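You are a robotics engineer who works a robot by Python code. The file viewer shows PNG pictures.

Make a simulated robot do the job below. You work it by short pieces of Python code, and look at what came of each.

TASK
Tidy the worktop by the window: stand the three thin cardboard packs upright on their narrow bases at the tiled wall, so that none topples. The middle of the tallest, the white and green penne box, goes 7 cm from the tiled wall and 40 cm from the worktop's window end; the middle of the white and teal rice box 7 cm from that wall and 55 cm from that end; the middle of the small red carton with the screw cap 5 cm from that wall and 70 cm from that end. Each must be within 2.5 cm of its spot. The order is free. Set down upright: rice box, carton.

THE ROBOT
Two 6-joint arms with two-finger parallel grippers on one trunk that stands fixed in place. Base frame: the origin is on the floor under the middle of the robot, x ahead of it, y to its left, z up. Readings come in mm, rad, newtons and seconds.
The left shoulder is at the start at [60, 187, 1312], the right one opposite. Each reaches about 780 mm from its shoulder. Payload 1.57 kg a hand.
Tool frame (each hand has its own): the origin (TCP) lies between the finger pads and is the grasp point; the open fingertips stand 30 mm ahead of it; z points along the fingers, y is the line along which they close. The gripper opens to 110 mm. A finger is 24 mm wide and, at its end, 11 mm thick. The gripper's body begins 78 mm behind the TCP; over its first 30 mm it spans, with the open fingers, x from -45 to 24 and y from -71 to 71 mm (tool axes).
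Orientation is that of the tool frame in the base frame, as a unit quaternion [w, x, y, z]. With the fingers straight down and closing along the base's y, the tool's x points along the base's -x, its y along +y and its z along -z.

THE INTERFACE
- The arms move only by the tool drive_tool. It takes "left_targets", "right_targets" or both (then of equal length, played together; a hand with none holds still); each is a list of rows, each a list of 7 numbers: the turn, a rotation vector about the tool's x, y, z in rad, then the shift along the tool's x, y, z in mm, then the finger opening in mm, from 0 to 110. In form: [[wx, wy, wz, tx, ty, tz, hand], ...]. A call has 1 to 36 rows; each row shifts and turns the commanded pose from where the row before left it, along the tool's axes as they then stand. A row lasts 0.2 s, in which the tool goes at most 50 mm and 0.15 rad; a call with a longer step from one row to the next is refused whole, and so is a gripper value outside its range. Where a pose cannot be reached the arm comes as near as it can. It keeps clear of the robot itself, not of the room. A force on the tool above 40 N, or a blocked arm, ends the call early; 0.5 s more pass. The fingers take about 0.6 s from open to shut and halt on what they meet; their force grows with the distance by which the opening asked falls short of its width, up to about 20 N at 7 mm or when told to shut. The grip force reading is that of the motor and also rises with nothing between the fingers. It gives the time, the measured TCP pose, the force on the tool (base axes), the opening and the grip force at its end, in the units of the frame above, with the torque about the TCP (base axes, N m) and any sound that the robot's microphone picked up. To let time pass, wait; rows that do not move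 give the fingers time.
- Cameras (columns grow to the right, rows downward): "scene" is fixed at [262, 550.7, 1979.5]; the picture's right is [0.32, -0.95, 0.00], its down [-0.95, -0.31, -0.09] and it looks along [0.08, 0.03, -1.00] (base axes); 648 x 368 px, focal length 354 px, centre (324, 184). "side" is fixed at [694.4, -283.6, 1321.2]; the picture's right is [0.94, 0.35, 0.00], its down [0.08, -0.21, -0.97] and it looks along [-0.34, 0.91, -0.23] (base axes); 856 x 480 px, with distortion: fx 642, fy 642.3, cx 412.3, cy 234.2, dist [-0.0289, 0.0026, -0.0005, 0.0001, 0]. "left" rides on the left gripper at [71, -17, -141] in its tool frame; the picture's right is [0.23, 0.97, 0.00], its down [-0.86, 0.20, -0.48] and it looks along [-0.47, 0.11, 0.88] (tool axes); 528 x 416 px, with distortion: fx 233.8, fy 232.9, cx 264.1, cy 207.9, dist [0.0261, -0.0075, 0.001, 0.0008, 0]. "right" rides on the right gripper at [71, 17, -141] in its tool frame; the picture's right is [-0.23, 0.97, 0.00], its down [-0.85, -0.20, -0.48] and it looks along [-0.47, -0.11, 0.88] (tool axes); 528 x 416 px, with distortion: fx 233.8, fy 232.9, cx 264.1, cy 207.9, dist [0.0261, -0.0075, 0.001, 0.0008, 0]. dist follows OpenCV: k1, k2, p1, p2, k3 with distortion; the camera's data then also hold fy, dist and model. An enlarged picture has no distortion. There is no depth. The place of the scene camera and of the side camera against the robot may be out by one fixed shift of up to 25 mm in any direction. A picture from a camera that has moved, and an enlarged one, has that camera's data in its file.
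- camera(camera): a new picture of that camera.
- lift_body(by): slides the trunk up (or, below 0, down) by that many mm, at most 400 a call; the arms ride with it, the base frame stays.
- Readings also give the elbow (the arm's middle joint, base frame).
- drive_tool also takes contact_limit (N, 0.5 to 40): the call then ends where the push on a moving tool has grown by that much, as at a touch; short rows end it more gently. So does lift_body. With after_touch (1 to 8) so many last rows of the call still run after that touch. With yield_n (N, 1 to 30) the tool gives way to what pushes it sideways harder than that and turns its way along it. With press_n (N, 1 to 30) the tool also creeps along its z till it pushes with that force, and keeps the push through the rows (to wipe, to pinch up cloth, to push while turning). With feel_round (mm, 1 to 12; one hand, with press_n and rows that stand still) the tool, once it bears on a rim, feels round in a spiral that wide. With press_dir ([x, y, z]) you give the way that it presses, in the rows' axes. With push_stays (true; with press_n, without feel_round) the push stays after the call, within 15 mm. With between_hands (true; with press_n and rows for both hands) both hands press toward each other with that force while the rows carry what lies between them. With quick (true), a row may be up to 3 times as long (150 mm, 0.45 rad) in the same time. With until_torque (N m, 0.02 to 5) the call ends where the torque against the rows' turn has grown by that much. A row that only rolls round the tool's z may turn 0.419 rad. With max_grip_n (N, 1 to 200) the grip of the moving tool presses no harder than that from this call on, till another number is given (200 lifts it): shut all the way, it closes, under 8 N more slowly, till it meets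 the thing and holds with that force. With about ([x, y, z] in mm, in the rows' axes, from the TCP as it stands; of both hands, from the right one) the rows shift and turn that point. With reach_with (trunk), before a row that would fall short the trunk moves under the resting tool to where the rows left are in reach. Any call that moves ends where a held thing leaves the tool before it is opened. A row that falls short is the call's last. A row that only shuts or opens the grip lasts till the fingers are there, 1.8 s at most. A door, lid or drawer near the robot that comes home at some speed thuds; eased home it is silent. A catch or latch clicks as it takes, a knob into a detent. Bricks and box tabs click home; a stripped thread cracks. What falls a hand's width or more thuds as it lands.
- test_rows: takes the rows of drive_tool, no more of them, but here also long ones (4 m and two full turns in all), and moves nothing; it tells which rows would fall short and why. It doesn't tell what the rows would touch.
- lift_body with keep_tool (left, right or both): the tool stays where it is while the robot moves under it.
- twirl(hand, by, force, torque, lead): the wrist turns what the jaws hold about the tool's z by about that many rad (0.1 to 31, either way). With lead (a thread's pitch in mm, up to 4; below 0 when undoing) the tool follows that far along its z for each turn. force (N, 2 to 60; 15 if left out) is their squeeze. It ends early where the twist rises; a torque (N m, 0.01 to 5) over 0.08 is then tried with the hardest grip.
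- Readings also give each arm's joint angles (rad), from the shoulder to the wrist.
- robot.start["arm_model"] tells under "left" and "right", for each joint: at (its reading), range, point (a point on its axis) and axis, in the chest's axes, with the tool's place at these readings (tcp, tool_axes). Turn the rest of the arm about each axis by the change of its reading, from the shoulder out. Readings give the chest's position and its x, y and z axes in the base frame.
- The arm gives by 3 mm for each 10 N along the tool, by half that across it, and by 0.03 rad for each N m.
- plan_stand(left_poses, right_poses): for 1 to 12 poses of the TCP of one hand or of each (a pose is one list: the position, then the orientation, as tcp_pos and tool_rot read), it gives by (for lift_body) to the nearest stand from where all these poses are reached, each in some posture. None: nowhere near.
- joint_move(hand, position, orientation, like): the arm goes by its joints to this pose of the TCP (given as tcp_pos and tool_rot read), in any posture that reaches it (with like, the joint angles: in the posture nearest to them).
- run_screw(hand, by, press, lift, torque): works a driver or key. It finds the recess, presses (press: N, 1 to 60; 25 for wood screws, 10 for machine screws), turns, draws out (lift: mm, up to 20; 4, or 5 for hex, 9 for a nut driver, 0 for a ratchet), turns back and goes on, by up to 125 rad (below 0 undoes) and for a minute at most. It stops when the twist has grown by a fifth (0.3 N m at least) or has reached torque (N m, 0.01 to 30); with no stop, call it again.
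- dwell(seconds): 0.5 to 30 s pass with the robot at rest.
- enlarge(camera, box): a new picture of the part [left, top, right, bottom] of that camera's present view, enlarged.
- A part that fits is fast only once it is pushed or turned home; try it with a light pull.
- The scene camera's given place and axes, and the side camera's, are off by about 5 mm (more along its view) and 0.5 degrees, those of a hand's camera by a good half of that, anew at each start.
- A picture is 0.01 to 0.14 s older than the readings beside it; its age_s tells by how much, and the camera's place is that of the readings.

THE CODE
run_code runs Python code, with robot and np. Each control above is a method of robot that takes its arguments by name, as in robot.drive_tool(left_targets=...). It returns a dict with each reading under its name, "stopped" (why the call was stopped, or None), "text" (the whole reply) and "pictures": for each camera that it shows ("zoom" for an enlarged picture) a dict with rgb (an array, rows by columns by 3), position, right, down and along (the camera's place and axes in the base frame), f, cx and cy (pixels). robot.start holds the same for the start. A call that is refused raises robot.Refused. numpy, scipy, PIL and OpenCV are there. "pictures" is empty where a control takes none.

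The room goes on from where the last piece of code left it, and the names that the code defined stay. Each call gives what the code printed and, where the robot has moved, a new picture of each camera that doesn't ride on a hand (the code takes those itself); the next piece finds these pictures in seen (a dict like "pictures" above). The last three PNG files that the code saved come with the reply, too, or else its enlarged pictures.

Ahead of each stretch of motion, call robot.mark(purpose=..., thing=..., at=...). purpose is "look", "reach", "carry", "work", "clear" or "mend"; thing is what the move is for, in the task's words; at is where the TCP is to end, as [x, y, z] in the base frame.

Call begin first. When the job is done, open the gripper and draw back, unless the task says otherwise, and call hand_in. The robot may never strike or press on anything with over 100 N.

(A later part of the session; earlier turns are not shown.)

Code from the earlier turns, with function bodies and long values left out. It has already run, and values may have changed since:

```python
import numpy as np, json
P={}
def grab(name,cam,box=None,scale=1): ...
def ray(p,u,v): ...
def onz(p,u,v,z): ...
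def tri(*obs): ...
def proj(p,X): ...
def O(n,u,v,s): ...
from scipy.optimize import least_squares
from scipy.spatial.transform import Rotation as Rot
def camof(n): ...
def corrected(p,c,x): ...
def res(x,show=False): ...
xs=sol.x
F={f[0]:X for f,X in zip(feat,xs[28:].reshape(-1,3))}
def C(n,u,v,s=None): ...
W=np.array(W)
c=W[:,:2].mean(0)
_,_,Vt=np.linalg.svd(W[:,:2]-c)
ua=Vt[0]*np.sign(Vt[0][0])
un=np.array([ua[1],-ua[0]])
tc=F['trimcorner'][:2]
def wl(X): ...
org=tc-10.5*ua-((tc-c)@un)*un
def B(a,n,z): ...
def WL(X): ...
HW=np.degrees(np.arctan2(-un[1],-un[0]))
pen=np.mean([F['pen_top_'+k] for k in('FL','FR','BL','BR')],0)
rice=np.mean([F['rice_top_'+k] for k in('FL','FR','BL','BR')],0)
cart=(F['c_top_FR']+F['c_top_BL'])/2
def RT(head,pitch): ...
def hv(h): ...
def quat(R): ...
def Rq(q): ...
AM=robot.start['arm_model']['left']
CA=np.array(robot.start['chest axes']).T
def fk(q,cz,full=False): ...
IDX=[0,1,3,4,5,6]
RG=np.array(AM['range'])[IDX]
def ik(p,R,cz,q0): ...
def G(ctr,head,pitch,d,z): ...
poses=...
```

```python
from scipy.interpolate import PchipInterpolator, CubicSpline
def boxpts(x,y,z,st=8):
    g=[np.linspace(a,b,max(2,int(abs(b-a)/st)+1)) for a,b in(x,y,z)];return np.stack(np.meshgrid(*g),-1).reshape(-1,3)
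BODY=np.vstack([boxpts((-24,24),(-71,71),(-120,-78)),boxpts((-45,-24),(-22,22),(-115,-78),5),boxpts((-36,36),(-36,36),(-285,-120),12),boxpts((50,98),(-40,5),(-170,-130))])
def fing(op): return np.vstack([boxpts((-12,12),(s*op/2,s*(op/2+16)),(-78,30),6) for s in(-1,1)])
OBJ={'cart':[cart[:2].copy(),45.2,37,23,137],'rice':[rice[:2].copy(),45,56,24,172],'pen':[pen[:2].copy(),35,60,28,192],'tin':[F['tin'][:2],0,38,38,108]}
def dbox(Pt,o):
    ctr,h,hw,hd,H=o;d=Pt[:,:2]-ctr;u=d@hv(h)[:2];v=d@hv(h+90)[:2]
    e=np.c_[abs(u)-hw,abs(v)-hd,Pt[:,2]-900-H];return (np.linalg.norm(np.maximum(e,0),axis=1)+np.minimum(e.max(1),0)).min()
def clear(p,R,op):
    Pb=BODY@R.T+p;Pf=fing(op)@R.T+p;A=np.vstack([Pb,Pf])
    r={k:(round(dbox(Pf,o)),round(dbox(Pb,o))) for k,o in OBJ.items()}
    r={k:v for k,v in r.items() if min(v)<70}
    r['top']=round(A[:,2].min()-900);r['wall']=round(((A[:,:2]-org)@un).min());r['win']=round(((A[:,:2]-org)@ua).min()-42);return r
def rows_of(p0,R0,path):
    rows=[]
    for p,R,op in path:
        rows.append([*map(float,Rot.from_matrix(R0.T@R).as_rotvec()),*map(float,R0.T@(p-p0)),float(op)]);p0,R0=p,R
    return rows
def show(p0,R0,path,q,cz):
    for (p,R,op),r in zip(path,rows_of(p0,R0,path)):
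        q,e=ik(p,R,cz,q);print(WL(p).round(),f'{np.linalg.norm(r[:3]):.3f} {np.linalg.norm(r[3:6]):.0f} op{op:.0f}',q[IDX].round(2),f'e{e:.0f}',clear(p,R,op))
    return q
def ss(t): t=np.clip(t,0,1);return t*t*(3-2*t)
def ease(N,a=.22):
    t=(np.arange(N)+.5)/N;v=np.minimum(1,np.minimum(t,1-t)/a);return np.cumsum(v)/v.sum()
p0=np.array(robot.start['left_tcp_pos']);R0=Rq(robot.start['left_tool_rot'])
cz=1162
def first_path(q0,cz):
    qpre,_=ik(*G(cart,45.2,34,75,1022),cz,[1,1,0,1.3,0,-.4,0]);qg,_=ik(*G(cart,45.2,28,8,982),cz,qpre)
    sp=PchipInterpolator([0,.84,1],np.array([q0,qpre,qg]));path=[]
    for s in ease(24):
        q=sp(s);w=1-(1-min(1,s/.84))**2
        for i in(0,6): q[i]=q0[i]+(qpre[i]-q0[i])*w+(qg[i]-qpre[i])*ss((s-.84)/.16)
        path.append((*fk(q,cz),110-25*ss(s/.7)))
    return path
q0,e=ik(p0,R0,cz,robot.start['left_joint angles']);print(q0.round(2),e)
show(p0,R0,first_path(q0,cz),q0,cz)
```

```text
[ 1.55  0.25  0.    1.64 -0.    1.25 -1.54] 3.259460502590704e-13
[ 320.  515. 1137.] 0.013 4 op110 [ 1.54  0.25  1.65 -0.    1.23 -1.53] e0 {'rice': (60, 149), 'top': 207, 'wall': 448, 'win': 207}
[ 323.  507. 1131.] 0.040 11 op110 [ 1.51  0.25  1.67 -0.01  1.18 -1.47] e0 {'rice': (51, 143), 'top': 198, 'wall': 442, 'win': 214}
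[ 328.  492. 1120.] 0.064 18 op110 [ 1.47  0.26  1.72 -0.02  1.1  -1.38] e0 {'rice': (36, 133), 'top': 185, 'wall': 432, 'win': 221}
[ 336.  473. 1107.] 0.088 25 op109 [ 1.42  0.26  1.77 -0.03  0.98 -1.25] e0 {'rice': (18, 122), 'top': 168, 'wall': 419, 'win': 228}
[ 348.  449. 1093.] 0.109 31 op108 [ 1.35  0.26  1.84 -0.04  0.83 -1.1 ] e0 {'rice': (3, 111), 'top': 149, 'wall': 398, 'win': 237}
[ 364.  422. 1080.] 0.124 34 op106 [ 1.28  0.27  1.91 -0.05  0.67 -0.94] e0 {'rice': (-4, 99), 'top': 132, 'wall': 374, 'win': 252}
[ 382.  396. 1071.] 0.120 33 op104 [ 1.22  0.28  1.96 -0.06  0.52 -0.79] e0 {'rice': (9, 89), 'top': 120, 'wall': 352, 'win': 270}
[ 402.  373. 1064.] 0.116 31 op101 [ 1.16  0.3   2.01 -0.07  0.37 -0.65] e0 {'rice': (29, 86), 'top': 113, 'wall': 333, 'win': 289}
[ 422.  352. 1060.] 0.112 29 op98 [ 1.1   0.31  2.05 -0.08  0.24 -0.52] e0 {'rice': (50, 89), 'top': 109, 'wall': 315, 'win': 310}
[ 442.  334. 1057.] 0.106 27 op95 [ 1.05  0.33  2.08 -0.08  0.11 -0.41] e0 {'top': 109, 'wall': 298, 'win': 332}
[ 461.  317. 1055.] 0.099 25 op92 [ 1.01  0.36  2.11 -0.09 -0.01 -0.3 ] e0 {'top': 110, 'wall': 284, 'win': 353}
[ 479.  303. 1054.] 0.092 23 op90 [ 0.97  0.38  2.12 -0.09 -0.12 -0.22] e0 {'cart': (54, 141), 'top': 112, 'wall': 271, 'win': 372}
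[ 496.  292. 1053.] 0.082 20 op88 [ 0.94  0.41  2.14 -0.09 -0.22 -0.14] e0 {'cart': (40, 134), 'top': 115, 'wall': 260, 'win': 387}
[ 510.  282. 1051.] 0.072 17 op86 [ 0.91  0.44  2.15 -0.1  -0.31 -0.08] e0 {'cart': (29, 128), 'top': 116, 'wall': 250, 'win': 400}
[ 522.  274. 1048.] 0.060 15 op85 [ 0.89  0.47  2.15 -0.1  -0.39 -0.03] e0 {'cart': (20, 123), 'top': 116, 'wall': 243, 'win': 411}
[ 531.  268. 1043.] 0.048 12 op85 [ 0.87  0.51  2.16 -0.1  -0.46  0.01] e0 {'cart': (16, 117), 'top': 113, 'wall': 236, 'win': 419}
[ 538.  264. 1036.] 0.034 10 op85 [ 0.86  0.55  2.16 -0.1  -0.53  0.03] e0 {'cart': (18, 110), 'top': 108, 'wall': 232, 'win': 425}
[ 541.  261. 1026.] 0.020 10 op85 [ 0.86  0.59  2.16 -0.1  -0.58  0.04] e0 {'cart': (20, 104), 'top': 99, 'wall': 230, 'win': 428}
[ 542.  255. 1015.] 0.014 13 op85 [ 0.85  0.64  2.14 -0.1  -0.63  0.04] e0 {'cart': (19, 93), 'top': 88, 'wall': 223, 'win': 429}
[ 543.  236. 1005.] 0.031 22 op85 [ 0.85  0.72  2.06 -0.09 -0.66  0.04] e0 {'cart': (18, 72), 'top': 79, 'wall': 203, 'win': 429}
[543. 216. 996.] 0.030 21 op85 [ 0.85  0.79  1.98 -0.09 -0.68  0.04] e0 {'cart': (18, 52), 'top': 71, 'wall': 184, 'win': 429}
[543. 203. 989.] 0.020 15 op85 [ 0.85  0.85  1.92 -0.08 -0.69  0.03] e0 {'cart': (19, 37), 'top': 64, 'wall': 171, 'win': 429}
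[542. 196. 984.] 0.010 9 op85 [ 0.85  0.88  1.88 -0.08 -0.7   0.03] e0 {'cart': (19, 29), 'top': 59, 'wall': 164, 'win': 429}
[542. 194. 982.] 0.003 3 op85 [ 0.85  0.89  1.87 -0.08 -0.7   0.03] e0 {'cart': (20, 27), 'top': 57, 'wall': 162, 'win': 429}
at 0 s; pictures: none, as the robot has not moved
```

```python
SH=fk(q0,cz,True)[2][1][:2]
def first_path(p0,R0):
    pg,Rg=G(cart,45.2,28,8,982);pp,_=G(cart,45.2,34,78,1025)
    pol=lambda p:[np.degrees(np.arctan2(*(p[:2]-SH)[::-1])),np.linalg.norm(p[:2]-SH),p[2]]
    a0,ap,ag=pol(p0),pol(pp),pol(pg)
    roll0=Rot.from_matrix(RT(a0[0],90).T@R0).as_rotvec()[2]
    K=np.array([[*a0,90,roll0,0],[64,415,1098,61,roll0*.42,0],[*ap,35,0,45.2-ap[0]],[*ag,28,0,45.2-ag[0]]])
    sp=PchipInterpolator([0,.42,.81,1],K);path=[]
    for s in ease(20):
        az,r,z,pit,ro,off=sp(s)
        path.append((np.r_[SH+r*hv(az)[:2],z],RT(az+off,pit)@Rot.from_rotvec([0,0,ro]).as_matrix(),110-25*ss(s/.7)))
    return path
show(p0,R0,first_path(p0,R0),q0,cz)
```

```text
[ 321.  516. 1139.] 0.014 3 op110 [ 1.54  0.25  1.65 -0.    1.24 -1.53] e0 {'rice': (61, 151), 'top': 209, 'wall': 449, 'win': 207}
[ 326.  508. 1138.] 0.037 9 op110 [ 1.51  0.23  1.67 -0.    1.2  -1.48] e0 {'rice': (56, 151), 'top': 206, 'wall': 444, 'win': 217}
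[ 335.  495. 1136.] 0.062 16 op109 [ 1.47  0.21  1.71 -0.    1.13 -1.39] e0 {'rice': (49, 150), 'top': 200, 'wall': 436, 'win': 228}
[ 348.  478. 1132.] 0.086 22 op108 [ 1.41  0.19  1.77 -0.    1.04 -1.28] e0 {'rice': (42, 149), 'top': 192, 'wall': 423, 'win': 241}
[ 364.  456. 1126.] 0.108 28 op106 [ 1.35  0.17  1.84 -0.    0.92 -1.14] e0 {'rice': (39, 147), 'top': 182, 'wall': 404, 'win': 255}
[ 381.  436. 1119.] 0.108 28 op103 [ 1.28  0.15  1.91 -0.    0.79 -1.  ] e0 {'rice': (35, 141), 'top': 172, 'wall': 387, 'win': 271}
[ 398.  415. 1112.] 0.108 28 op100 [ 1.22  0.14  1.97 -0.    0.65 -0.87] e0 {'rice': (39, 134), 'top': 163, 'wall': 370, 'win': 288}
[ 416.  396. 1104.] 0.108 27 op96 [ 1.16  0.15  2.03 -0.    0.51 -0.74] e0 {'rice': (50, 128), 'top': 154, 'wall': 354, 'win': 306}
[ 433.  377. 1096.] 0.108 27 op93 [ 1.1   0.17  2.09 -0.    0.36 -0.62] e0 {'rice': (65, 124), 'top': 147, 'wall': 338, 'win': 325}
[ 454.  358. 1086.] 0.118 30 op90 [ 1.04  0.2   2.14  0.02  0.2  -0.51] e0 {'top': 139, 'wall': 322, 'win': 347}
[ 478.  338. 1075.] 0.126 33 op87 [ 0.99  0.25  2.18  0.45  0.03 -0.81] e0 {'top': 132, 'wall': 304, 'win': 370}
[ 501.  318. 1063.] 0.125 33 op86 [ 0.94  0.31  2.21 -0.16 -0.15 -0.08] e0 {'cart': (68, 161), 'top': 125, 'wall': 286, 'win': 392}
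[ 522.  299. 1050.] 0.112 31 op85 [ 0.89  0.4   2.22 -0.12 -0.32 -0.01] e0 {'cart': (46, 142), 'top': 117, 'wall': 268, 'win': 411}
[ 537.  280. 1036.] 0.089 28 op85 [ 0.87  0.5   2.2  -0.11 -0.47  0.04] e0 {'cart': (30, 123), 'top': 107, 'wall': 249, 'win': 424}
[ 542.  261. 1023.] 0.059 24 op85 [ 0.86  0.59  2.15 -0.1  -0.58  0.05] e0 {'cart': (20, 101), 'top': 96, 'wall': 229, 'win': 428}
[ 542.  239. 1009.] 0.047 26 op85 [ 0.85  0.7   2.08 -0.09 -0.65  0.04] e0 {'cart': (19, 77), 'top': 83, 'wall': 207, 'win': 429}
[543. 220. 997.] 0.032 22 op85 [ 0.85  0.78  2.   -0.09 -0.68  0.04] e0 {'cart': (19, 56), 'top': 72, 'wall': 188, 'win': 429}
[542. 206. 989.] 0.020 17 op85 [ 0.85  0.84  1.93 -0.08 -0.7   0.03] e0 {'cart': (19, 40), 'top': 64, 'wall': 173, 'win': 429}
[542. 197. 984.] 0.011 10 op85 [ 0.85  0.88  1.89 -0.08 -0.7   0.03] e0 {'cart': (19, 30), 'top': 59, 'wall': 165, 'win': 429}
[542. 194. 982.] 0.004 3 op85 [ 0.85  0.89  1.87 -0.08 -0.7   0.03] e0 {'cart': (19, 27), 'top': 57, 'wall': 162, 'win': 429}
at 0 s; pictures: none, as the robot has not moved
```

```python
def first_path(p0,R0):
    pg,Rg=G(cart,45.2,28,8,982);pp,_=G(cart,45.2,34,78,1025)
    pol=lambda p:[np.degrees(np.arctan2(*(p[:2]-SH)[::-1])),np.linalg.norm(p[:2]-SH),p[2]]
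    a0,ap,ag=pol(p0),pol(pp),pol(pg)
    roll0=Rot.from_matrix(RT(a0[0],90).T@R0).as_rotvec()[2]
    K=np.array([[*a0,90,roll0],[64,415,1098,61,roll0*.42],[*ap,35,0],[*ag,28,0]])
    sp=PchipInterpolator([0,.42,.81,1],K);path=[]
    for s in ease(20):
        az,r,z,pit,ro=sp(s);off=ss((s-.56)/.25)*(45.2-az)
        path.append((np.r_[SH+r*hv(az)[:2],z],RT(az+off,pit)@Rot.from_rotvec([0,0,ro]).as_matrix(),110-25*ss(s/.7)))
    return path
def rep(r):
    global S;S=r
    p=np.array(r['left_tcp_pos']);R=Rq(r['left_tool_rot'])
    print(r['text']);print('WL',WL(p).round(1),'head %.1f pitch %.1f roll %.1f'%(np.degrees(np.arctan2(R[1,2],R[0,2])),np.degrees(-np.arcsin(R[2,2])),np.degrees(np.arcsin(R[2,1]))),'stopped',r['stopped'])
def cur(): return np.array(S['left_tcp_pos']),Rq(S['left_tool_rot'])
pg,Rg=G(cart,45.2,28,8,982)
robot.mark(purpose='reach',thing='small red carton with the screw cap',at=[float(x) for x in pg])
rep(robot.lift_body(by=-150,keep_tool='both'))
path=first_path(*cur());print(robot.test_rows(left_targets=rows_of(*cur(),path))['text'])
```

```text
clock: 2.8
left_tcp_pos: [67.4, 540.9, 1139.6]
left_tool_rot: [-0.001, 0.0, 1.0, -0.001]
left_wrist_force: [0.4, 0.0, 0.3]
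left_ft_torque: [0.0, 0.03, 0.0]
left_opening: 109.9
left_finger_force: 0.1
left_joint angles: [1.55, 0.244, 0.0, 1.646, 0.0, 1.25, -1.548]
left_elbow: [62.7, 292.5, 1431.9]
right_tcp_pos: [403.9, 45.7, 1143.6]
right_tool_rot: [-0.002, -0.001, 1.0, 0.0]
right_wrist_force: [0.0, -0.1, 0.0]
right_ft_torque: [-0.02, -0.01, 0.02]
right_opening: 110.0
right_finger_force: 0.1
right_joint angles: [-0.593, 0.482, 0.0, 1.272, 0.002, 1.389, 0.59]
right_elbow: [192.2, -95.6, 1404.2]
trunk travel left (down, up): [-690.0, 300.0]
chest position: [-0.8, 2.0, 1163.7]
chest axes: [[1.0, 0.0, -0.0001], [0.0, 1.0, -0.0016], [0.0001, 0.0016, 1.0]]
WL [ 318.9  518.  1139.6] head -135.0 pitch 89.8 roll -0.1 stopped None
every row is in reach
at 3 s; pictures: scene, side
```

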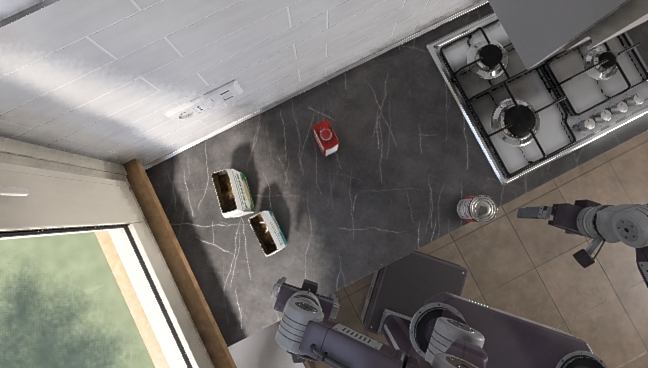

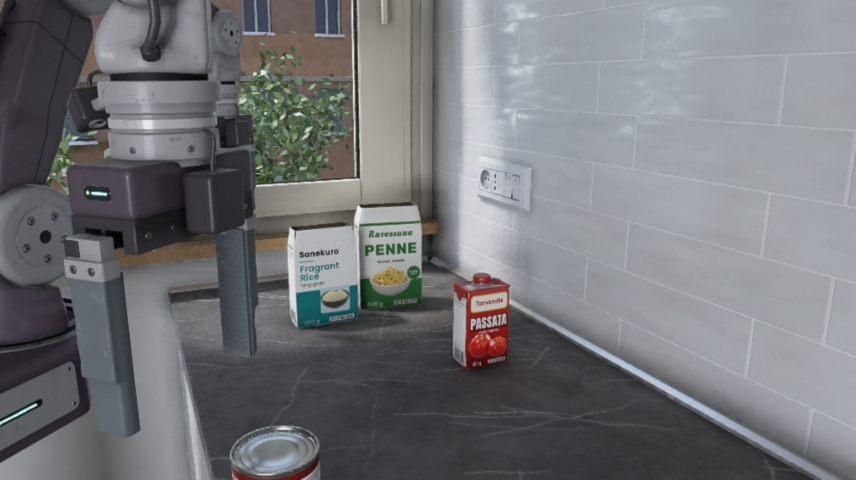

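```python
cz=1163.7
def first_path(p0,R0,smax,N):
    pg,Rg=G(cart,45.2,28,8,982);pp,_=G(cart,45.2,34,78,1025)
    pol=lambda p:[np.degrees(np.arctan2(*(p[:2]-SH)[::-1])),np.linalg.norm(p[:2]-SH),p[2]]
    a0,ap,ag=pol(p0),pol(pp),pol(pg)
    roll0=Rot.from_matrix(RT(a0[0],90).T@R0).as_rotvec()[2]
    K=np.array([[*a0,90,roll0],[64,415,1098,61,roll0*.42],[*ap,35,0],[*ag,28,0]])
    sp=PchipInterpolator([0,.42,.81,1],K);path=[]
    for s in ease(N)*smax:
        az,r,z,pit,ro=sp(s);off=ss((s-.56)/.25)*(45.2-az)
        path.append((np.r_[SH+r*hv(az)[:2],z],RT(az+off,pit)@Rot.from_rotvec([0,0,ro]).as_matrix(),110-25*ss(s/.7)))
    return path
path=first_path(*cur(),.77,16);rows=rows_of(*cur(),path)
p,R=cur();worst=999
for r in rows:
    R=R@Rot.from_rotvec(r[:3]).as_matrix();p=p+R@np.array(r[3:6]);cl=clear(p,R,r[6]);worst=min([worst]+[min(v) if isinstance(v,tuple) else v for v in cl.values()])
t=robot.test_rows(left_targets=rows)['text'];print('other reading of the rows',WL(p).round(),worst,t,'aim',path[-1][0].round(1),max(np.linalg.norm(r[:3]) for r in rows))
if worst>5 and t.startswith('every'):
    rep(robot.drive_tool(left_targets=rows));grab('L0_a','left',scale=2)
```

```text
other reading of the rows [ 531.  260. 1058.] 15 every row is in reach aim [ 393.9  558.8 1033.3] 0.12402594634782231
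clock: 7.3
left_tcp_pos: [394.2, 557.8, 1033.9]
left_tool_rot: [0.41, -0.342, 0.828, 0.174]
left_wrist_force: [-0.3, -0.2, 0.1]
left_ft_torque: [0.0, -0.01, 0.0]
left_opening: 83.9
left_finger_force: 0.0
left_joint angles: [0.862, 0.504, 0.0, 2.204, -0.117, -0.497, 0.051]
left_elbow: [168.9, 315.5, 1394.3]
right_tcp_pos: [406.0, 46.3, 1144.6]
right_tool_rot: [-0.002, -0.001, 1.0, 0.0]
right_wrist_force: [-0.2, 0.0, -0.3]
right_ft_torque: [0.02, 0.01, 0.0]
right_opening: 110.0
right_finger_force: 0.0
right_joint angles: [-0.593, 0.48, 0.0, 1.276, 0.002, 1.386, 0.59]
right_elbow: [192.2, -95.6, 1404.2]
left joints allow a turn about the tool's z of: [2.967, -2.967]
trunk travel left (down, up): [-690.0, 300.0]
chest position: [0.4, 1.6, 1162.7]
chest axes: [[1.0, 0.0, -0.0009], [0.0, 1.0, -0.0014], [0.0009, 0.0014, 1.0]]
WL [ 539.8  276.5 1033.9] head 45.4 pitch 37.1 roll 0.4 stopped None
at 7 s; pictures: scene, side, L0_a.png
```

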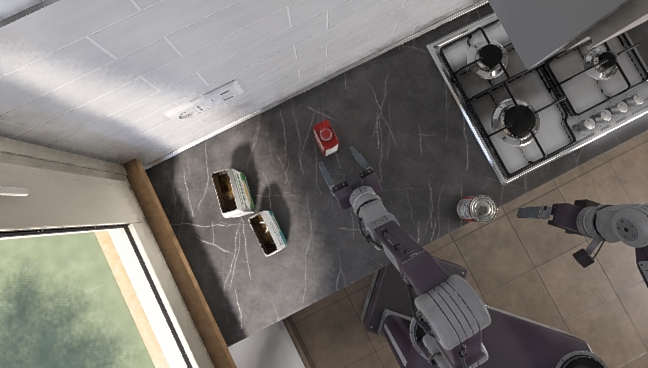

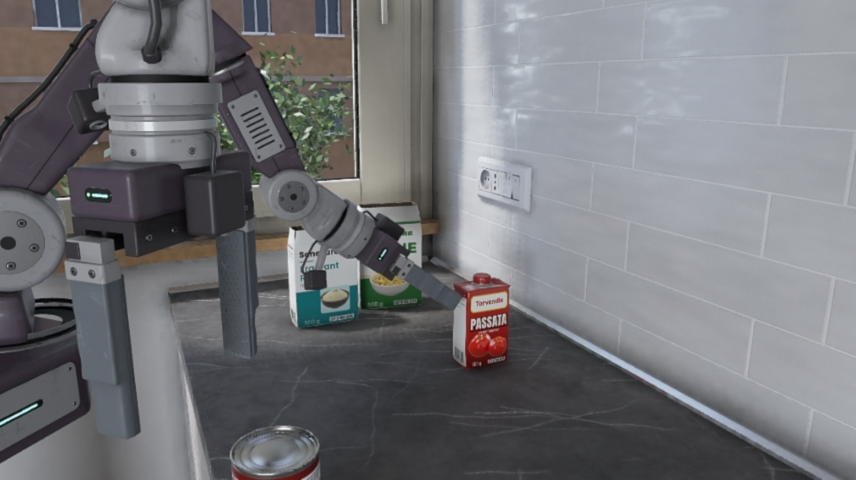

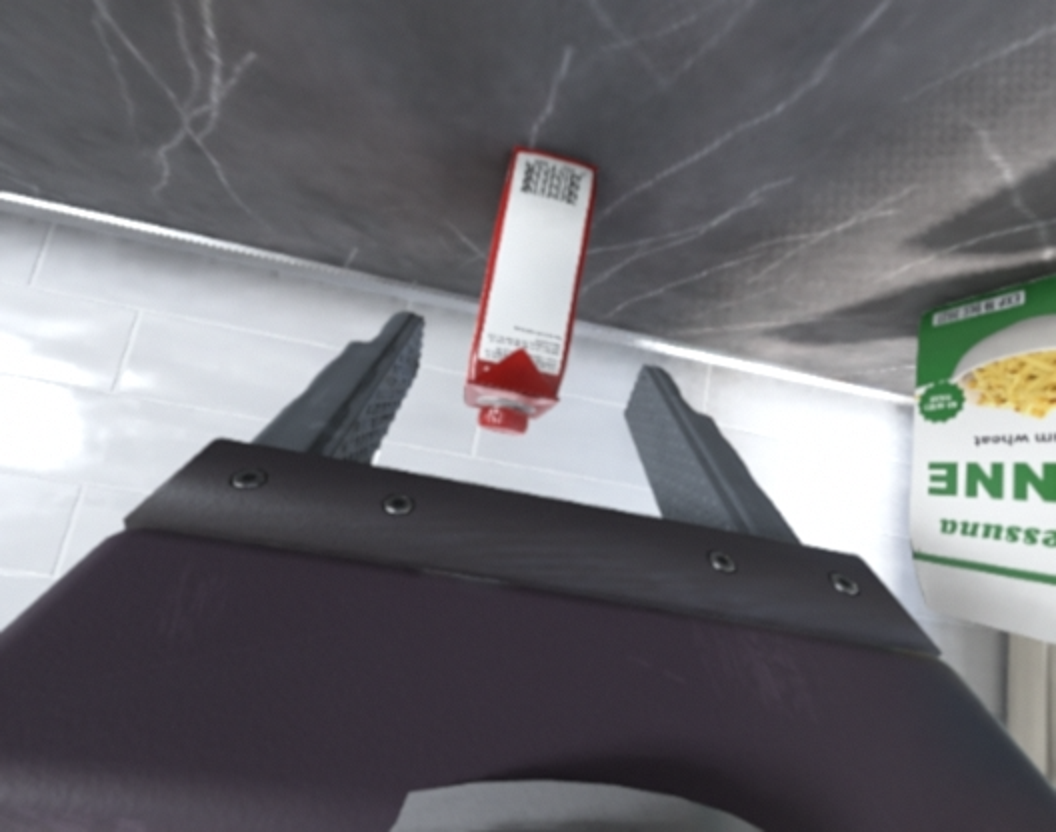

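```python
for k in('c_bot_FL','c_bot_BL','c_top_FL','c_top_BL','c_cap','pen_bot_FR'): print(k,(proj(P['L0_a'],F[k])*2+.5).round())
print(Rot.from_matrix(path[-1][1].T@cur()[1]).as_rotvec().round(4))
print(WL(onz(*O('L0_a',514,146,2),900)),WL(onz(*O('L0_a',598,166,2),900)),WL(F['c_bot_FL']),WL(F['c_bot_BL']))
```

```text
c_bot_FL [518. 151.]
c_bot_BL [599. 173.]
c_top_FL [470. 385.]
c_top_BL [561. 404.]
c_cap [503. 435.]
pen_bot_FR [921. 317.]
[-0.0007  0.0024 -0.0031]
[565.43614636 224.42006947 900.        ] [523.20477605 225.54471453 900.        ] [563.14248831 221.25260768 899.90268993] [521.13785977 221.05969299 899.99313614]
at 7 s; pictures: none, as the robot has not moved
```

```python
def hpr(R):
    h=np.degrees(np.arctan2(R[1,2],R[0,2]));p=np.degrees(-np.arcsin(R[2,2]));return h,p,Rot.from_matrix(RT(h,p).T@R).as_rotvec()[2]
def through(wps,N,op0,start=None,a=.3):
    p,R=start or cur();K=np.array([[*p,*hpr(R),op0]]+[[*w[0],w[1],w[2],w[4] if len(w)>4 else 0,w[3]] for w in wps],float)
    dK=np.diff(K,axis=0);L=np.r_[0,np.cumsum(np.sqrt((dK[:,:3]**2).sum(1)+(3*dK[:,3])**2+(3*dK[:,4])**2))]
    sp=PchipInterpolator(L/L[-1],K);out=[]
    for s in ease(N,a):
        k=sp(s);out.append((k[:3],RT(k[3],k[4])@Rot.from_rotvec([0,0,k[5]]).as_matrix(),float(np.clip(k[6],0,110))))
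    return out
def go(path,extra=(),**kw):
    rows=rows_of(*cur(),path)+list(extra)
    t=robot.test_rows(left_targets=rows)['text']
    assert t.startswith('every row is in reach'),t
    r=robot.drive_tool(left_targets=rows,**kw);rep(r);print('aim',WL(path[-1][0]).round(1));return r
def mark(pu,th,p): robot.mark(purpose=pu,thing=th,at=[round(float(x),1) for x in p])
TC='small red carton with the screw cap';TR='white and teal rice box';TP='white and green penne box'
cart=B(542.8,186.5,1020);pg,_=G(cart,45.2,28,6,982)
mark('reach',TC,pg)
path=through([(G(cart,45.2,31,50,1004)[0],45.2,31,84),(pg,45.2,28,72)],8,84)
go(path,extra=[[0,0,0,0,0,0,0]],max_grip_n=15)
grab('L0_b','left',scale=1.5);grab('sd_b','side',[380,240,580,385],1.2)
```

```text
clock: 10.8
left_tcp_pos: [455.9, 614.7, 984.8]
left_tool_rot: [0.477, -0.33, 0.79, 0.199]
left_wrist_force: [-0.6, -0.4, -0.3]
left_ft_torque: [0.04, 0.04, 0.04]
left_opening: 46.7
left_finger_force: 14.4
left_joint angles: [0.843, 0.88, 0.0, 1.881, -0.073, -0.709, 0.03]
left_elbow: [221.8, 367.1, 1320.0]
right_tcp_pos: [406.2, 46.5, 1144.6]
right_tool_rot: [-0.002, -0.001, 1.0, 0.0]
right_wrist_force: [0.2, 0.9, -0.8]
right_ft_torque: [0.0, -0.01, -0.01]
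right_opening: 110.0
right_finger_force: 0.0
right_joint angles: [-0.593, 0.478, 0.0, 1.278, 0.002, 1.386, 0.59]
right_elbow: [192.2, -95.6, 1404.2]
left joints allow a turn about the tool's z of: [2.967, -2.967]
trunk travel left (down, up): [-690.0, 300.0]
chest position: [1.2, 3.0, 1161.9]
chest axes: [[1.0, 0.0, -0.0011], [0.0, 1.0, -0.0019], [0.0011, 0.0019, 1.0]]
WL [543.8 192.7 984.8] head 45.3 pitch 27.8 roll -0.0 stopped None
aim [542.8 192.5 982. ]
at 11 s; pictures: scene, side, L0_b.png, sd_b.png
```

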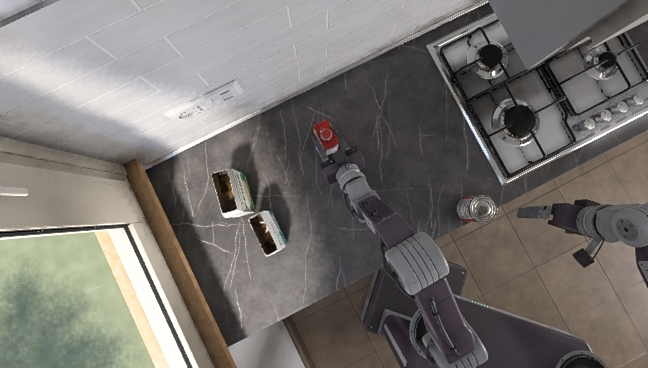

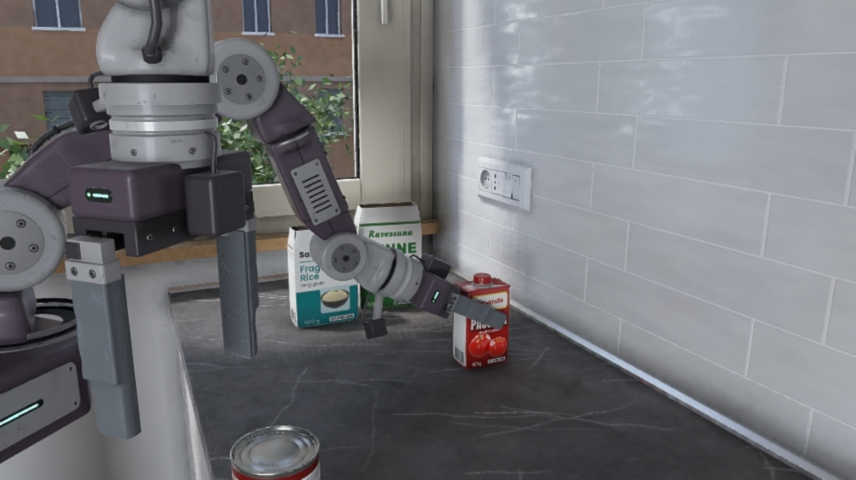

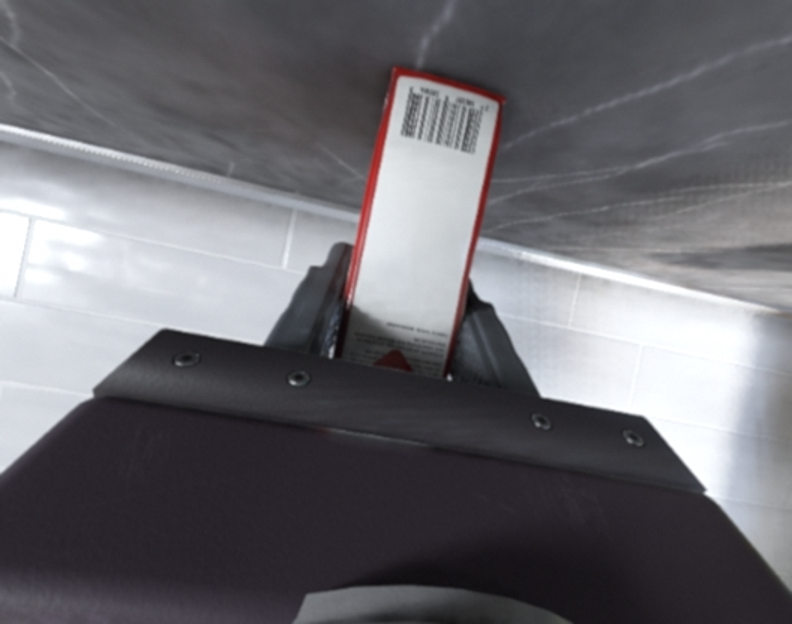

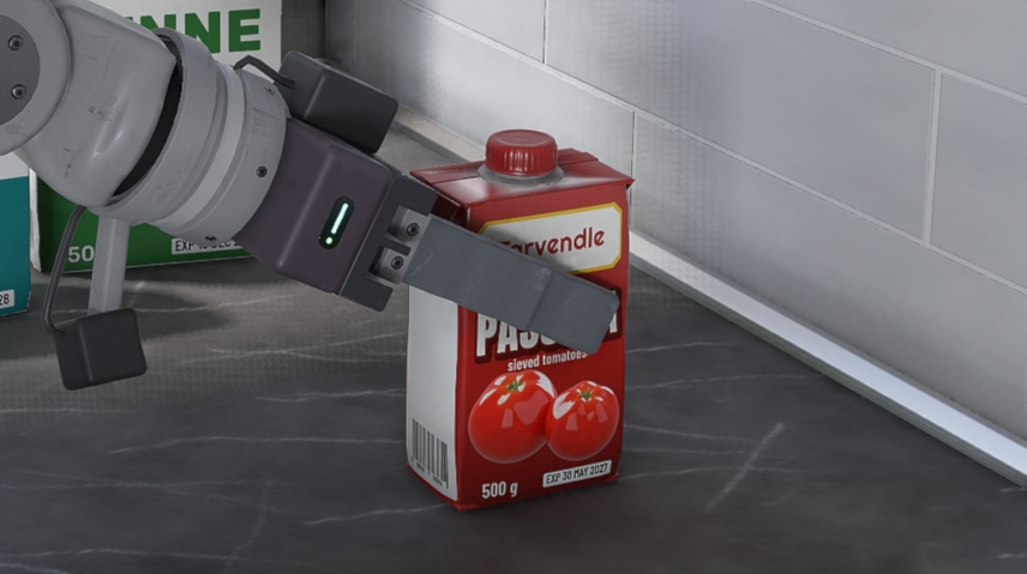

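```python
zg=cur()[0][2];h0,pit,ro=hpr(cur()[1]);hd=h0+HW-45.2
put=B(700.5,53+6.2,zg)
path=through([(B(548,191,zg+18),h0,pit,0),(B(640,150,zg+27),hd,pit,0),(B(694,82,zg+21),hd,pit,0),(put+[0,0,8],hd,pit,0)],16,0)
ob=OBJ.pop('cart');show(*cur(),path,S['left_joint angles'],cz)
mark('carry',TC,put);go(path)
grab('L0_c','left',scale=1.5);grab('sd_c','side',[500,260,720,420],1.2)
```

```text
[544. 193. 987.] 0.000 3 op0 [ 0.84  0.88  1.87 -0.07 -0.7   0.03] e0 {'top': 61, 'wall': 160, 'win': 431}
[545. 192. 995.] 0.000 8 op0 [ 0.84  0.86  1.87 -0.06 -0.68  0.03] e0 {'top': 69, 'wall': 160, 'win': 432}
[ 548.  191. 1003.] 0.000 8 op0 [ 0.83  0.84  1.87 -0.05 -0.66  0.03] e0 {'top': 77, 'wall': 159, 'win': 435}
[ 556.  188. 1006.] 0.000 9 op0 [ 0.81  0.83  1.86 -0.02 -0.64  0.01] e0 {'top': 80, 'wall': 156, 'win': 443}
[ 574.  183. 1008.] 0.001 18 op0 [ 0.76  0.84  1.84  0.05 -0.62 -0.03] e0 {'top': 82, 'wall': 151, 'win': 460}
[ 596.  175. 1010.] 0.001 24 op0 [ 0.7   0.85  1.79  0.15 -0.59 -0.08] e0 {'top': 84, 'wall': 143, 'win': 483}
[ 619.  165. 1011.] 0.001 25 op0 [ 0.65  0.87  1.72  0.25 -0.55 -0.15] e0 {'top': 85, 'wall': 132, 'win': 506}
[ 638.  152. 1012.] 0.000 23 op0 [ 0.6   0.91  1.63  0.35 -0.5  -0.22] e0 {'top': 86, 'wall': 120, 'win': 525}
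[ 652.  137. 1012.] 0.000 21 op0 [ 0.58  0.95  1.53  0.45 -0.45 -0.31] e0 {'top': 85, 'wall': 105, 'win': 540}
[ 667.  120. 1011.] 0.000 22 op0 [ 0.56  1.01  1.4   0.57 -0.4  -0.42] e0 {'top': 84, 'wall': 88, 'win': 554}
[ 680.  103. 1009.] 0.000 22 op0 [ 0.54  1.07  1.26  0.73 -0.34 -0.58] e0 {'top': 83, 'wall': 71, 'win': 567}
[ 690.   88. 1007.] 0.000 19 op0 [ 0.52  1.14  1.11  0.93 -0.3  -0.78] e0 {'top': 81, 'wall': 56, 'win': 577}
[ 697.   76. 1004.] 0.000 14 op0 [ 0.52  1.2   0.98  1.13 -0.27 -0.99] e0 {'top': 78, 'wall': 44, 'win': 584}
[699.  67. 998.] 0.000 11 op0 [ 0.52  1.27  0.87  1.31 -0.25 -1.17] e0 {'top': 72, 'wall': 35, 'win': 586}
[700.  61. 994.] 0.000 7 op0 [ 0.52  1.31  0.79  1.45 -0.24 -1.32] e0 {'top': 68, 'wall': 29, 'win': 587}
[701.  59. 993.] 0.000 2 op0 [ 0.52  1.32  0.76  1.5  -0.24 -1.37] e0 {'top': 67, 'wall': 27, 'win': 588}
clock: 14.3
left_tcp_pos: [661.4, 595.9, 1000.4]
left_tool_rot: [0.479, -0.33, 0.788, 0.2]
left_wrist_force: [-4.9, -2.8, 13.3]
left_ft_torque: [-0.03, 0.07, -0.01]
left_opening: 46.4
left_finger_force: 14.4
left_joint angles: [0.517, 1.293, 0.0, 0.805, 1.447, -0.246, -1.312]
left_elbow: [302.4, 326.5, 1206.0]
right_tcp_pos: [403.3, 44.8, 1145.4]
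right_tool_rot: [-0.001, -0.001, 1.0, 0.0]
right_wrist_force: [1.0, -0.2, -0.3]
right_ft_torque: [-0.02, 0.01, 0.04]
right_opening: 110.0
right_finger_force: 0.0
right_joint angles: [-0.595, 0.482, 0.0, 1.274, 0.0, 1.386, 0.592]
right_elbow: [192.2, -95.6, 1404.2]
left joints allow a turn about the tool's z of: [1.745, -4.363]
trunk travel left (down, up): [-690.0, 300.0]
chest position: [-1.5, -0.7, 1163.1]
chest axes: [[1.0, 0.0, 0.0012], [0.0, 1.0, 0.0006], [-0.0012, -0.0006, 1.0]]
WL [ 703.3   61.8 1000.4] head 45.4 pitch 27.4 roll -0.1 stopped None
aim [700.5  59.2 992.8]
at 14 s; pictures: scene, side, L0_c.png, sd_c.png
```

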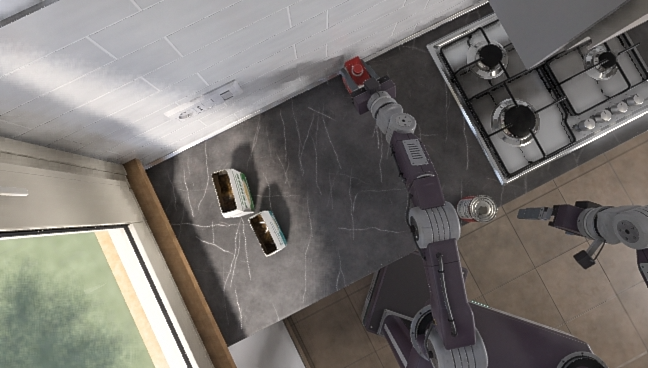

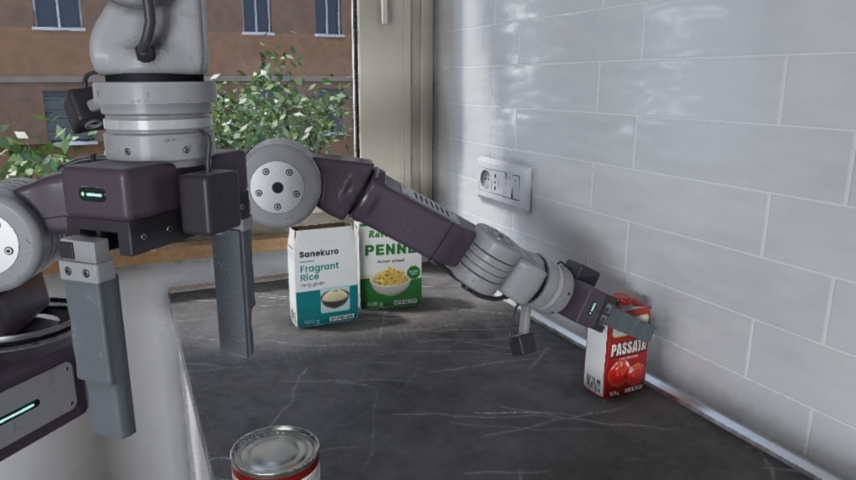

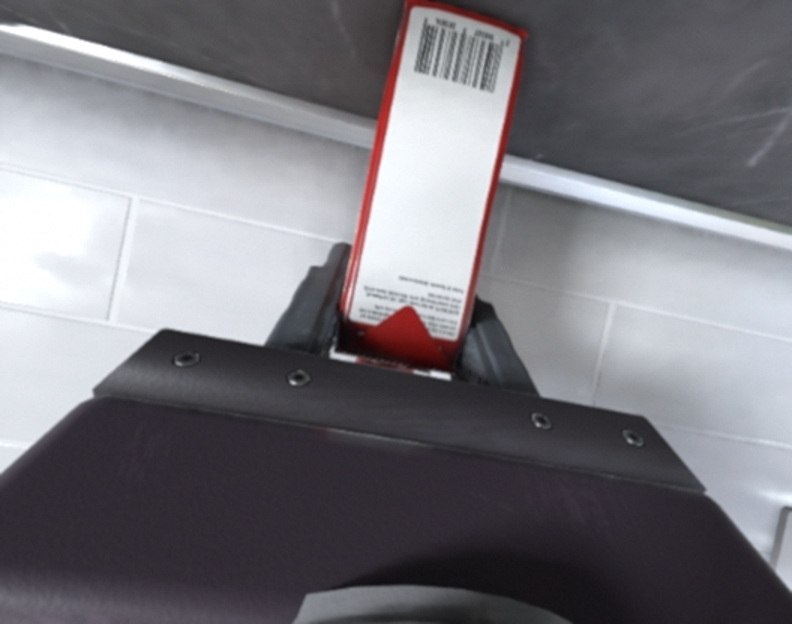

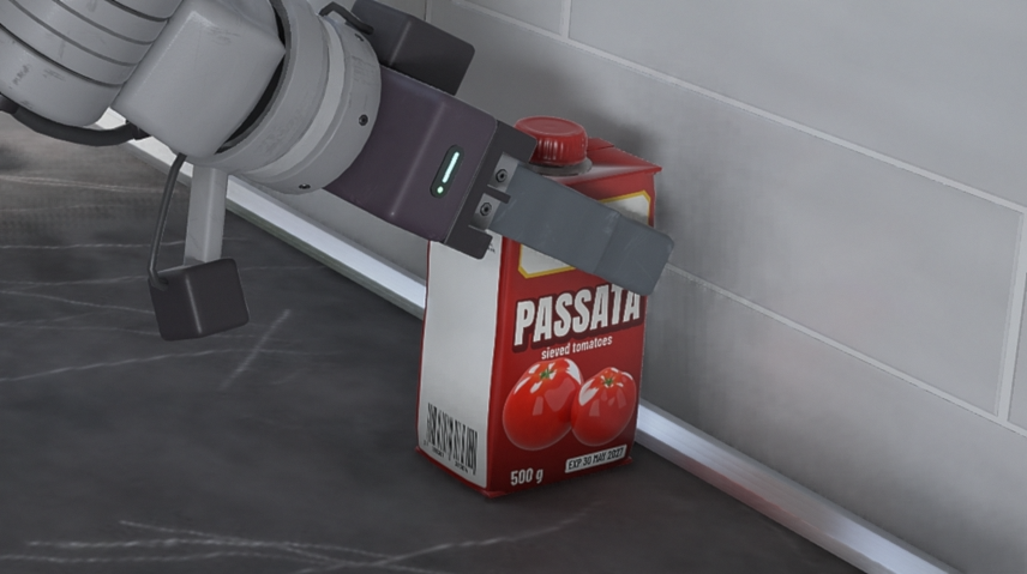

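```python
grab('sc_d','scene',[310,45,418,106],2);grab('sd_d','side',[540,280,720,410],1.5);grab('L0_d','left',[150,0,430,270],2)
```

```text
at 14 s; pictures: sc_d.png, sd_d.png, L0_d.png
```

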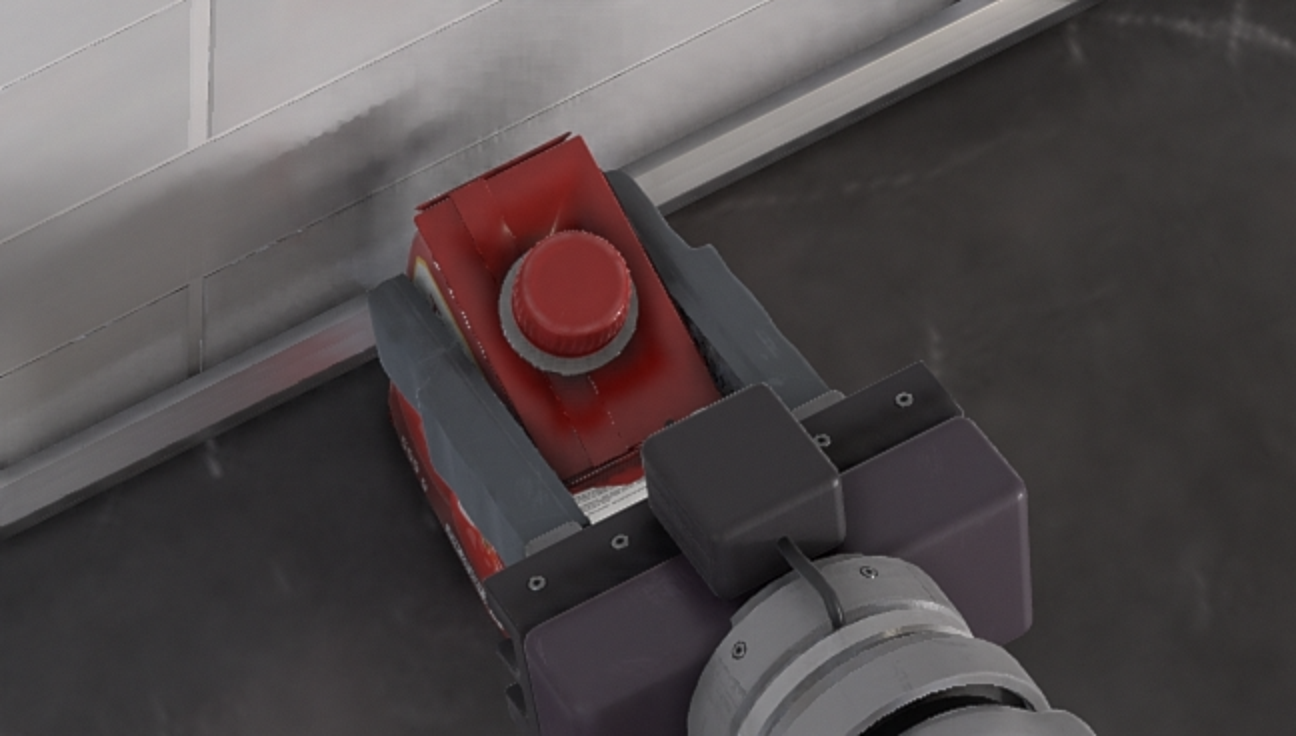

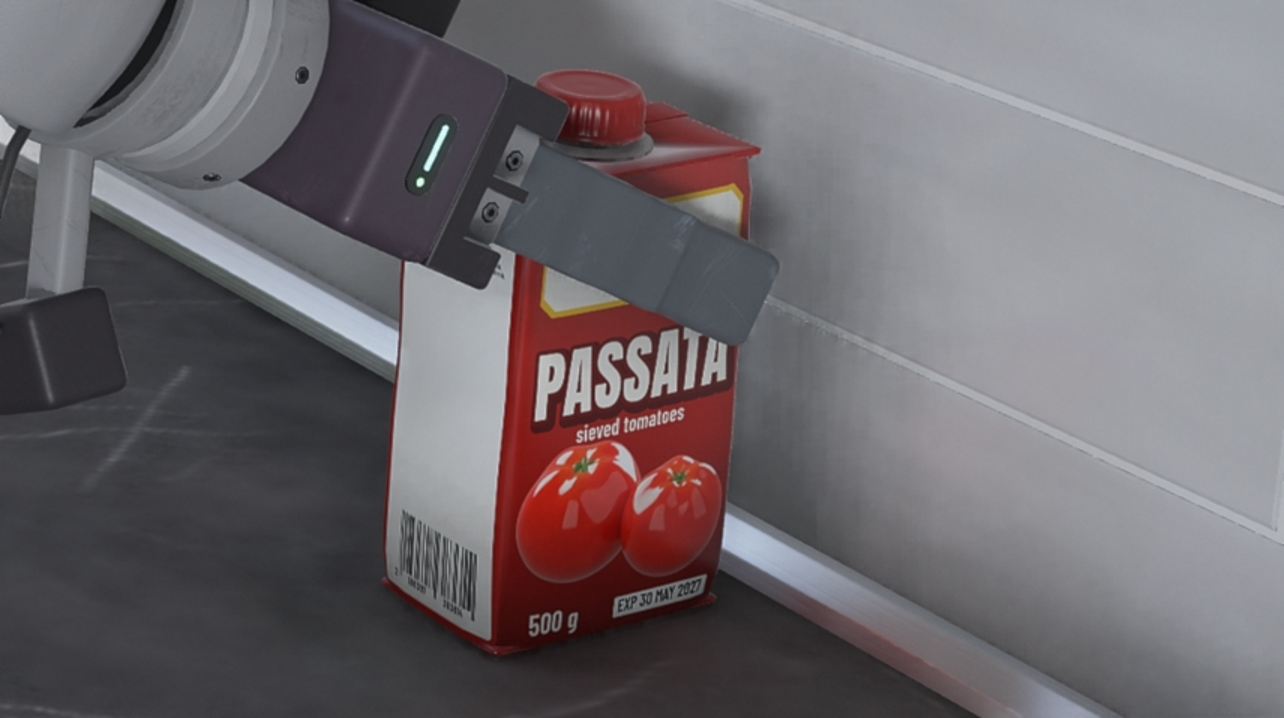

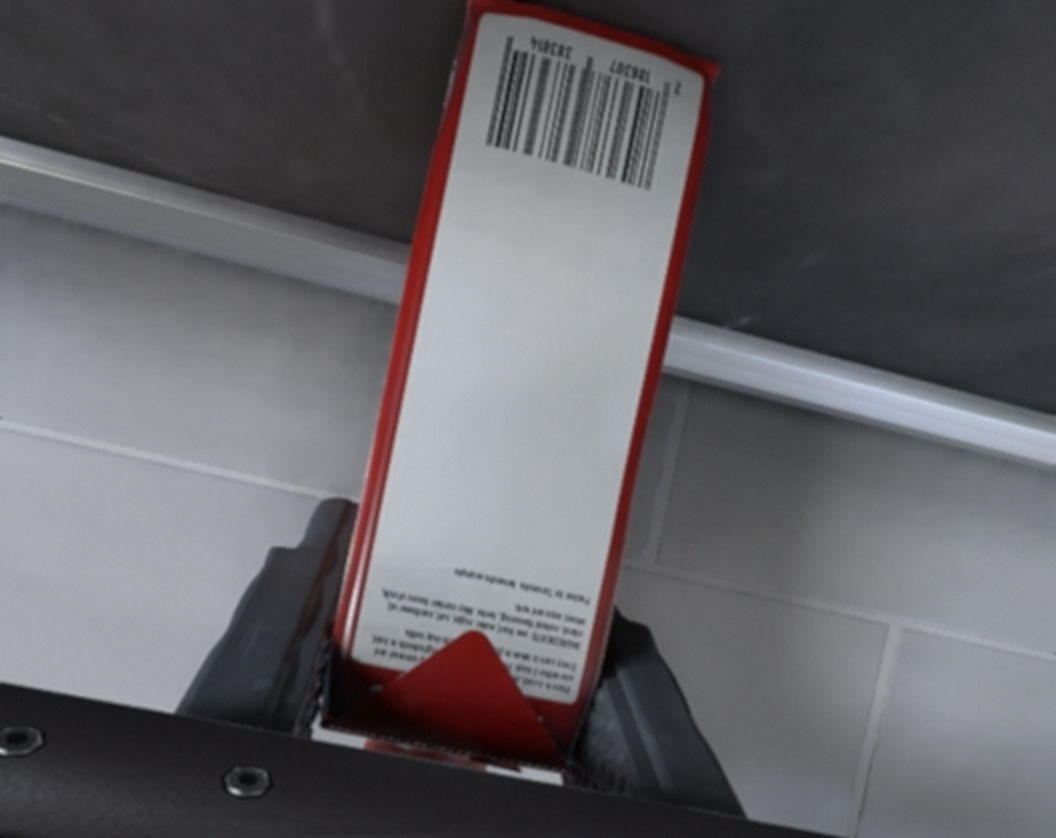

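```python
for nm,a,b in[('cap',('sc_d',574,280),('sd_d',590,84)),('topFR',('sc_d',579,136),('sd_d',759,150)),('botBL',('L0_d',719,66),('sd_d',384,582))]:
    X,e=tri(C(*a),C(*b));print(nm,WL(X).round(1),e)
for uv in[(384,582),(497,657),(715,600)]: print(WL(onz(*C('sd_d',*uv),900)).round(1))
for uv in[(367,606),(455,679),(718,626)]: print('was',WL(onz(*C('sd_cart',*uv),900)).round(1))
print([ (k,WL(F[k]).round(1)) for k in F if k.startswith('c_')])
p,R=cur()
for s in(1,-1):
    X=p+R@np.array([11*s,-(23.2+10),30]);print(WL(X).round(1),(proj(corrected(P['sd_d'],'side',xs),X)*1.5).round())
```

```text
cap [ 701.6   63.7 1036.2] [0.1, 0.1]
topFR [ 722.8   28.3 1020.8] [0.0, 0.0]
botBL [686.1 104.1 904.1] [0.2, 0.2]
[679.4  98.1 900. ]
[722.7  98.8 900. ]
[722.   28.2 900. ]
was [519.6 220.5 900. ]
was [563.  220.9 900. ]
was [563.5 150.9 900. ]
[('c_top_FL', array([ 563.3,  222.6, 1020.4])), ('c_top_FR', array([ 563.7,  149.8, 1021. ])), ('c_top_BL', array([ 520.6,  222.1, 1020.7])), ('c_bot_BL', array([521.1, 221.1, 900. ])), ('c_bot_FL', array([563.1, 221.3, 899.9])), ('c_cap', array([ 542.5,  186.2, 1036.1]))]
[736.6  40.2 976.8] [748. 345.]
[736.5  30.1 996.4] [786. 264.]
at 14 s; pictures: none, as the robot has not moved
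```

```python
p,R=cur();fw=np.r_[-un,0];up=np.array([0,0,1.])
path=[(p+up*dz+fw*df,R,0) for dz,df in[(1,0),(4,0),(8,1),(11,4),(12,7),(12,8.5)]]
mark('mend',TC,B(701,52,1000));go(path,max_grip_n=200)
grab('L0_e','left',[150,0,430,270],1.5);grab('sd_e','side',[540,280,720,410],1.5)
```

```text
clock: 15.9
left_tcp_pos: [668.5, 606.2, 1003.2]
left_tool_rot: [0.477, -0.329, 0.79, 0.2]
left_wrist_force: [0.0, 0.8, -4.0]
left_ft_torque: [-0.01, 0.01, 0.01]
left_opening: 46.6
left_finger_force: 19.8
left_joint angles: [0.525, 1.323, 0.0, 0.707, 1.731, -0.237, -1.613]
left_elbow: [306.3, 328.3, 1201.6]
right_tcp_pos: [404.8, 47.1, 1142.8]
right_tool_rot: [-0.002, -0.001, 1.0, 0.0]
right_wrist_force: [-0.6, 0.5, -0.8]
right_ft_torque: [0.0, 0.01, -0.01]
right_opening: 110.0
right_finger_force: 0.1
right_joint angles: [-0.595, 0.473, 0.0, 1.285, 0.002, 1.384, 0.592]
right_elbow: [190.8, -94.7, 1403.9]
left joints allow a turn about the tool's z of: [1.396, -4.712]
trunk travel left (down, up): [-690.0, 300.0]
chest position: [2.5, 3.7, 1163.4]
chest axes: [[1.0, 0.0, -0.0023], [0.0, 1.0, -0.0021], [0.0023, 0.0021, 1.0]]
WL [ 701.2   49.5 1003.2] head 45.4 pitch 27.7 roll 0.1 stopped None
aim [ 703.3   53.3 1012.4]
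at 16 s; pictures: scene, side, L0_e.png, sd_e.png
```

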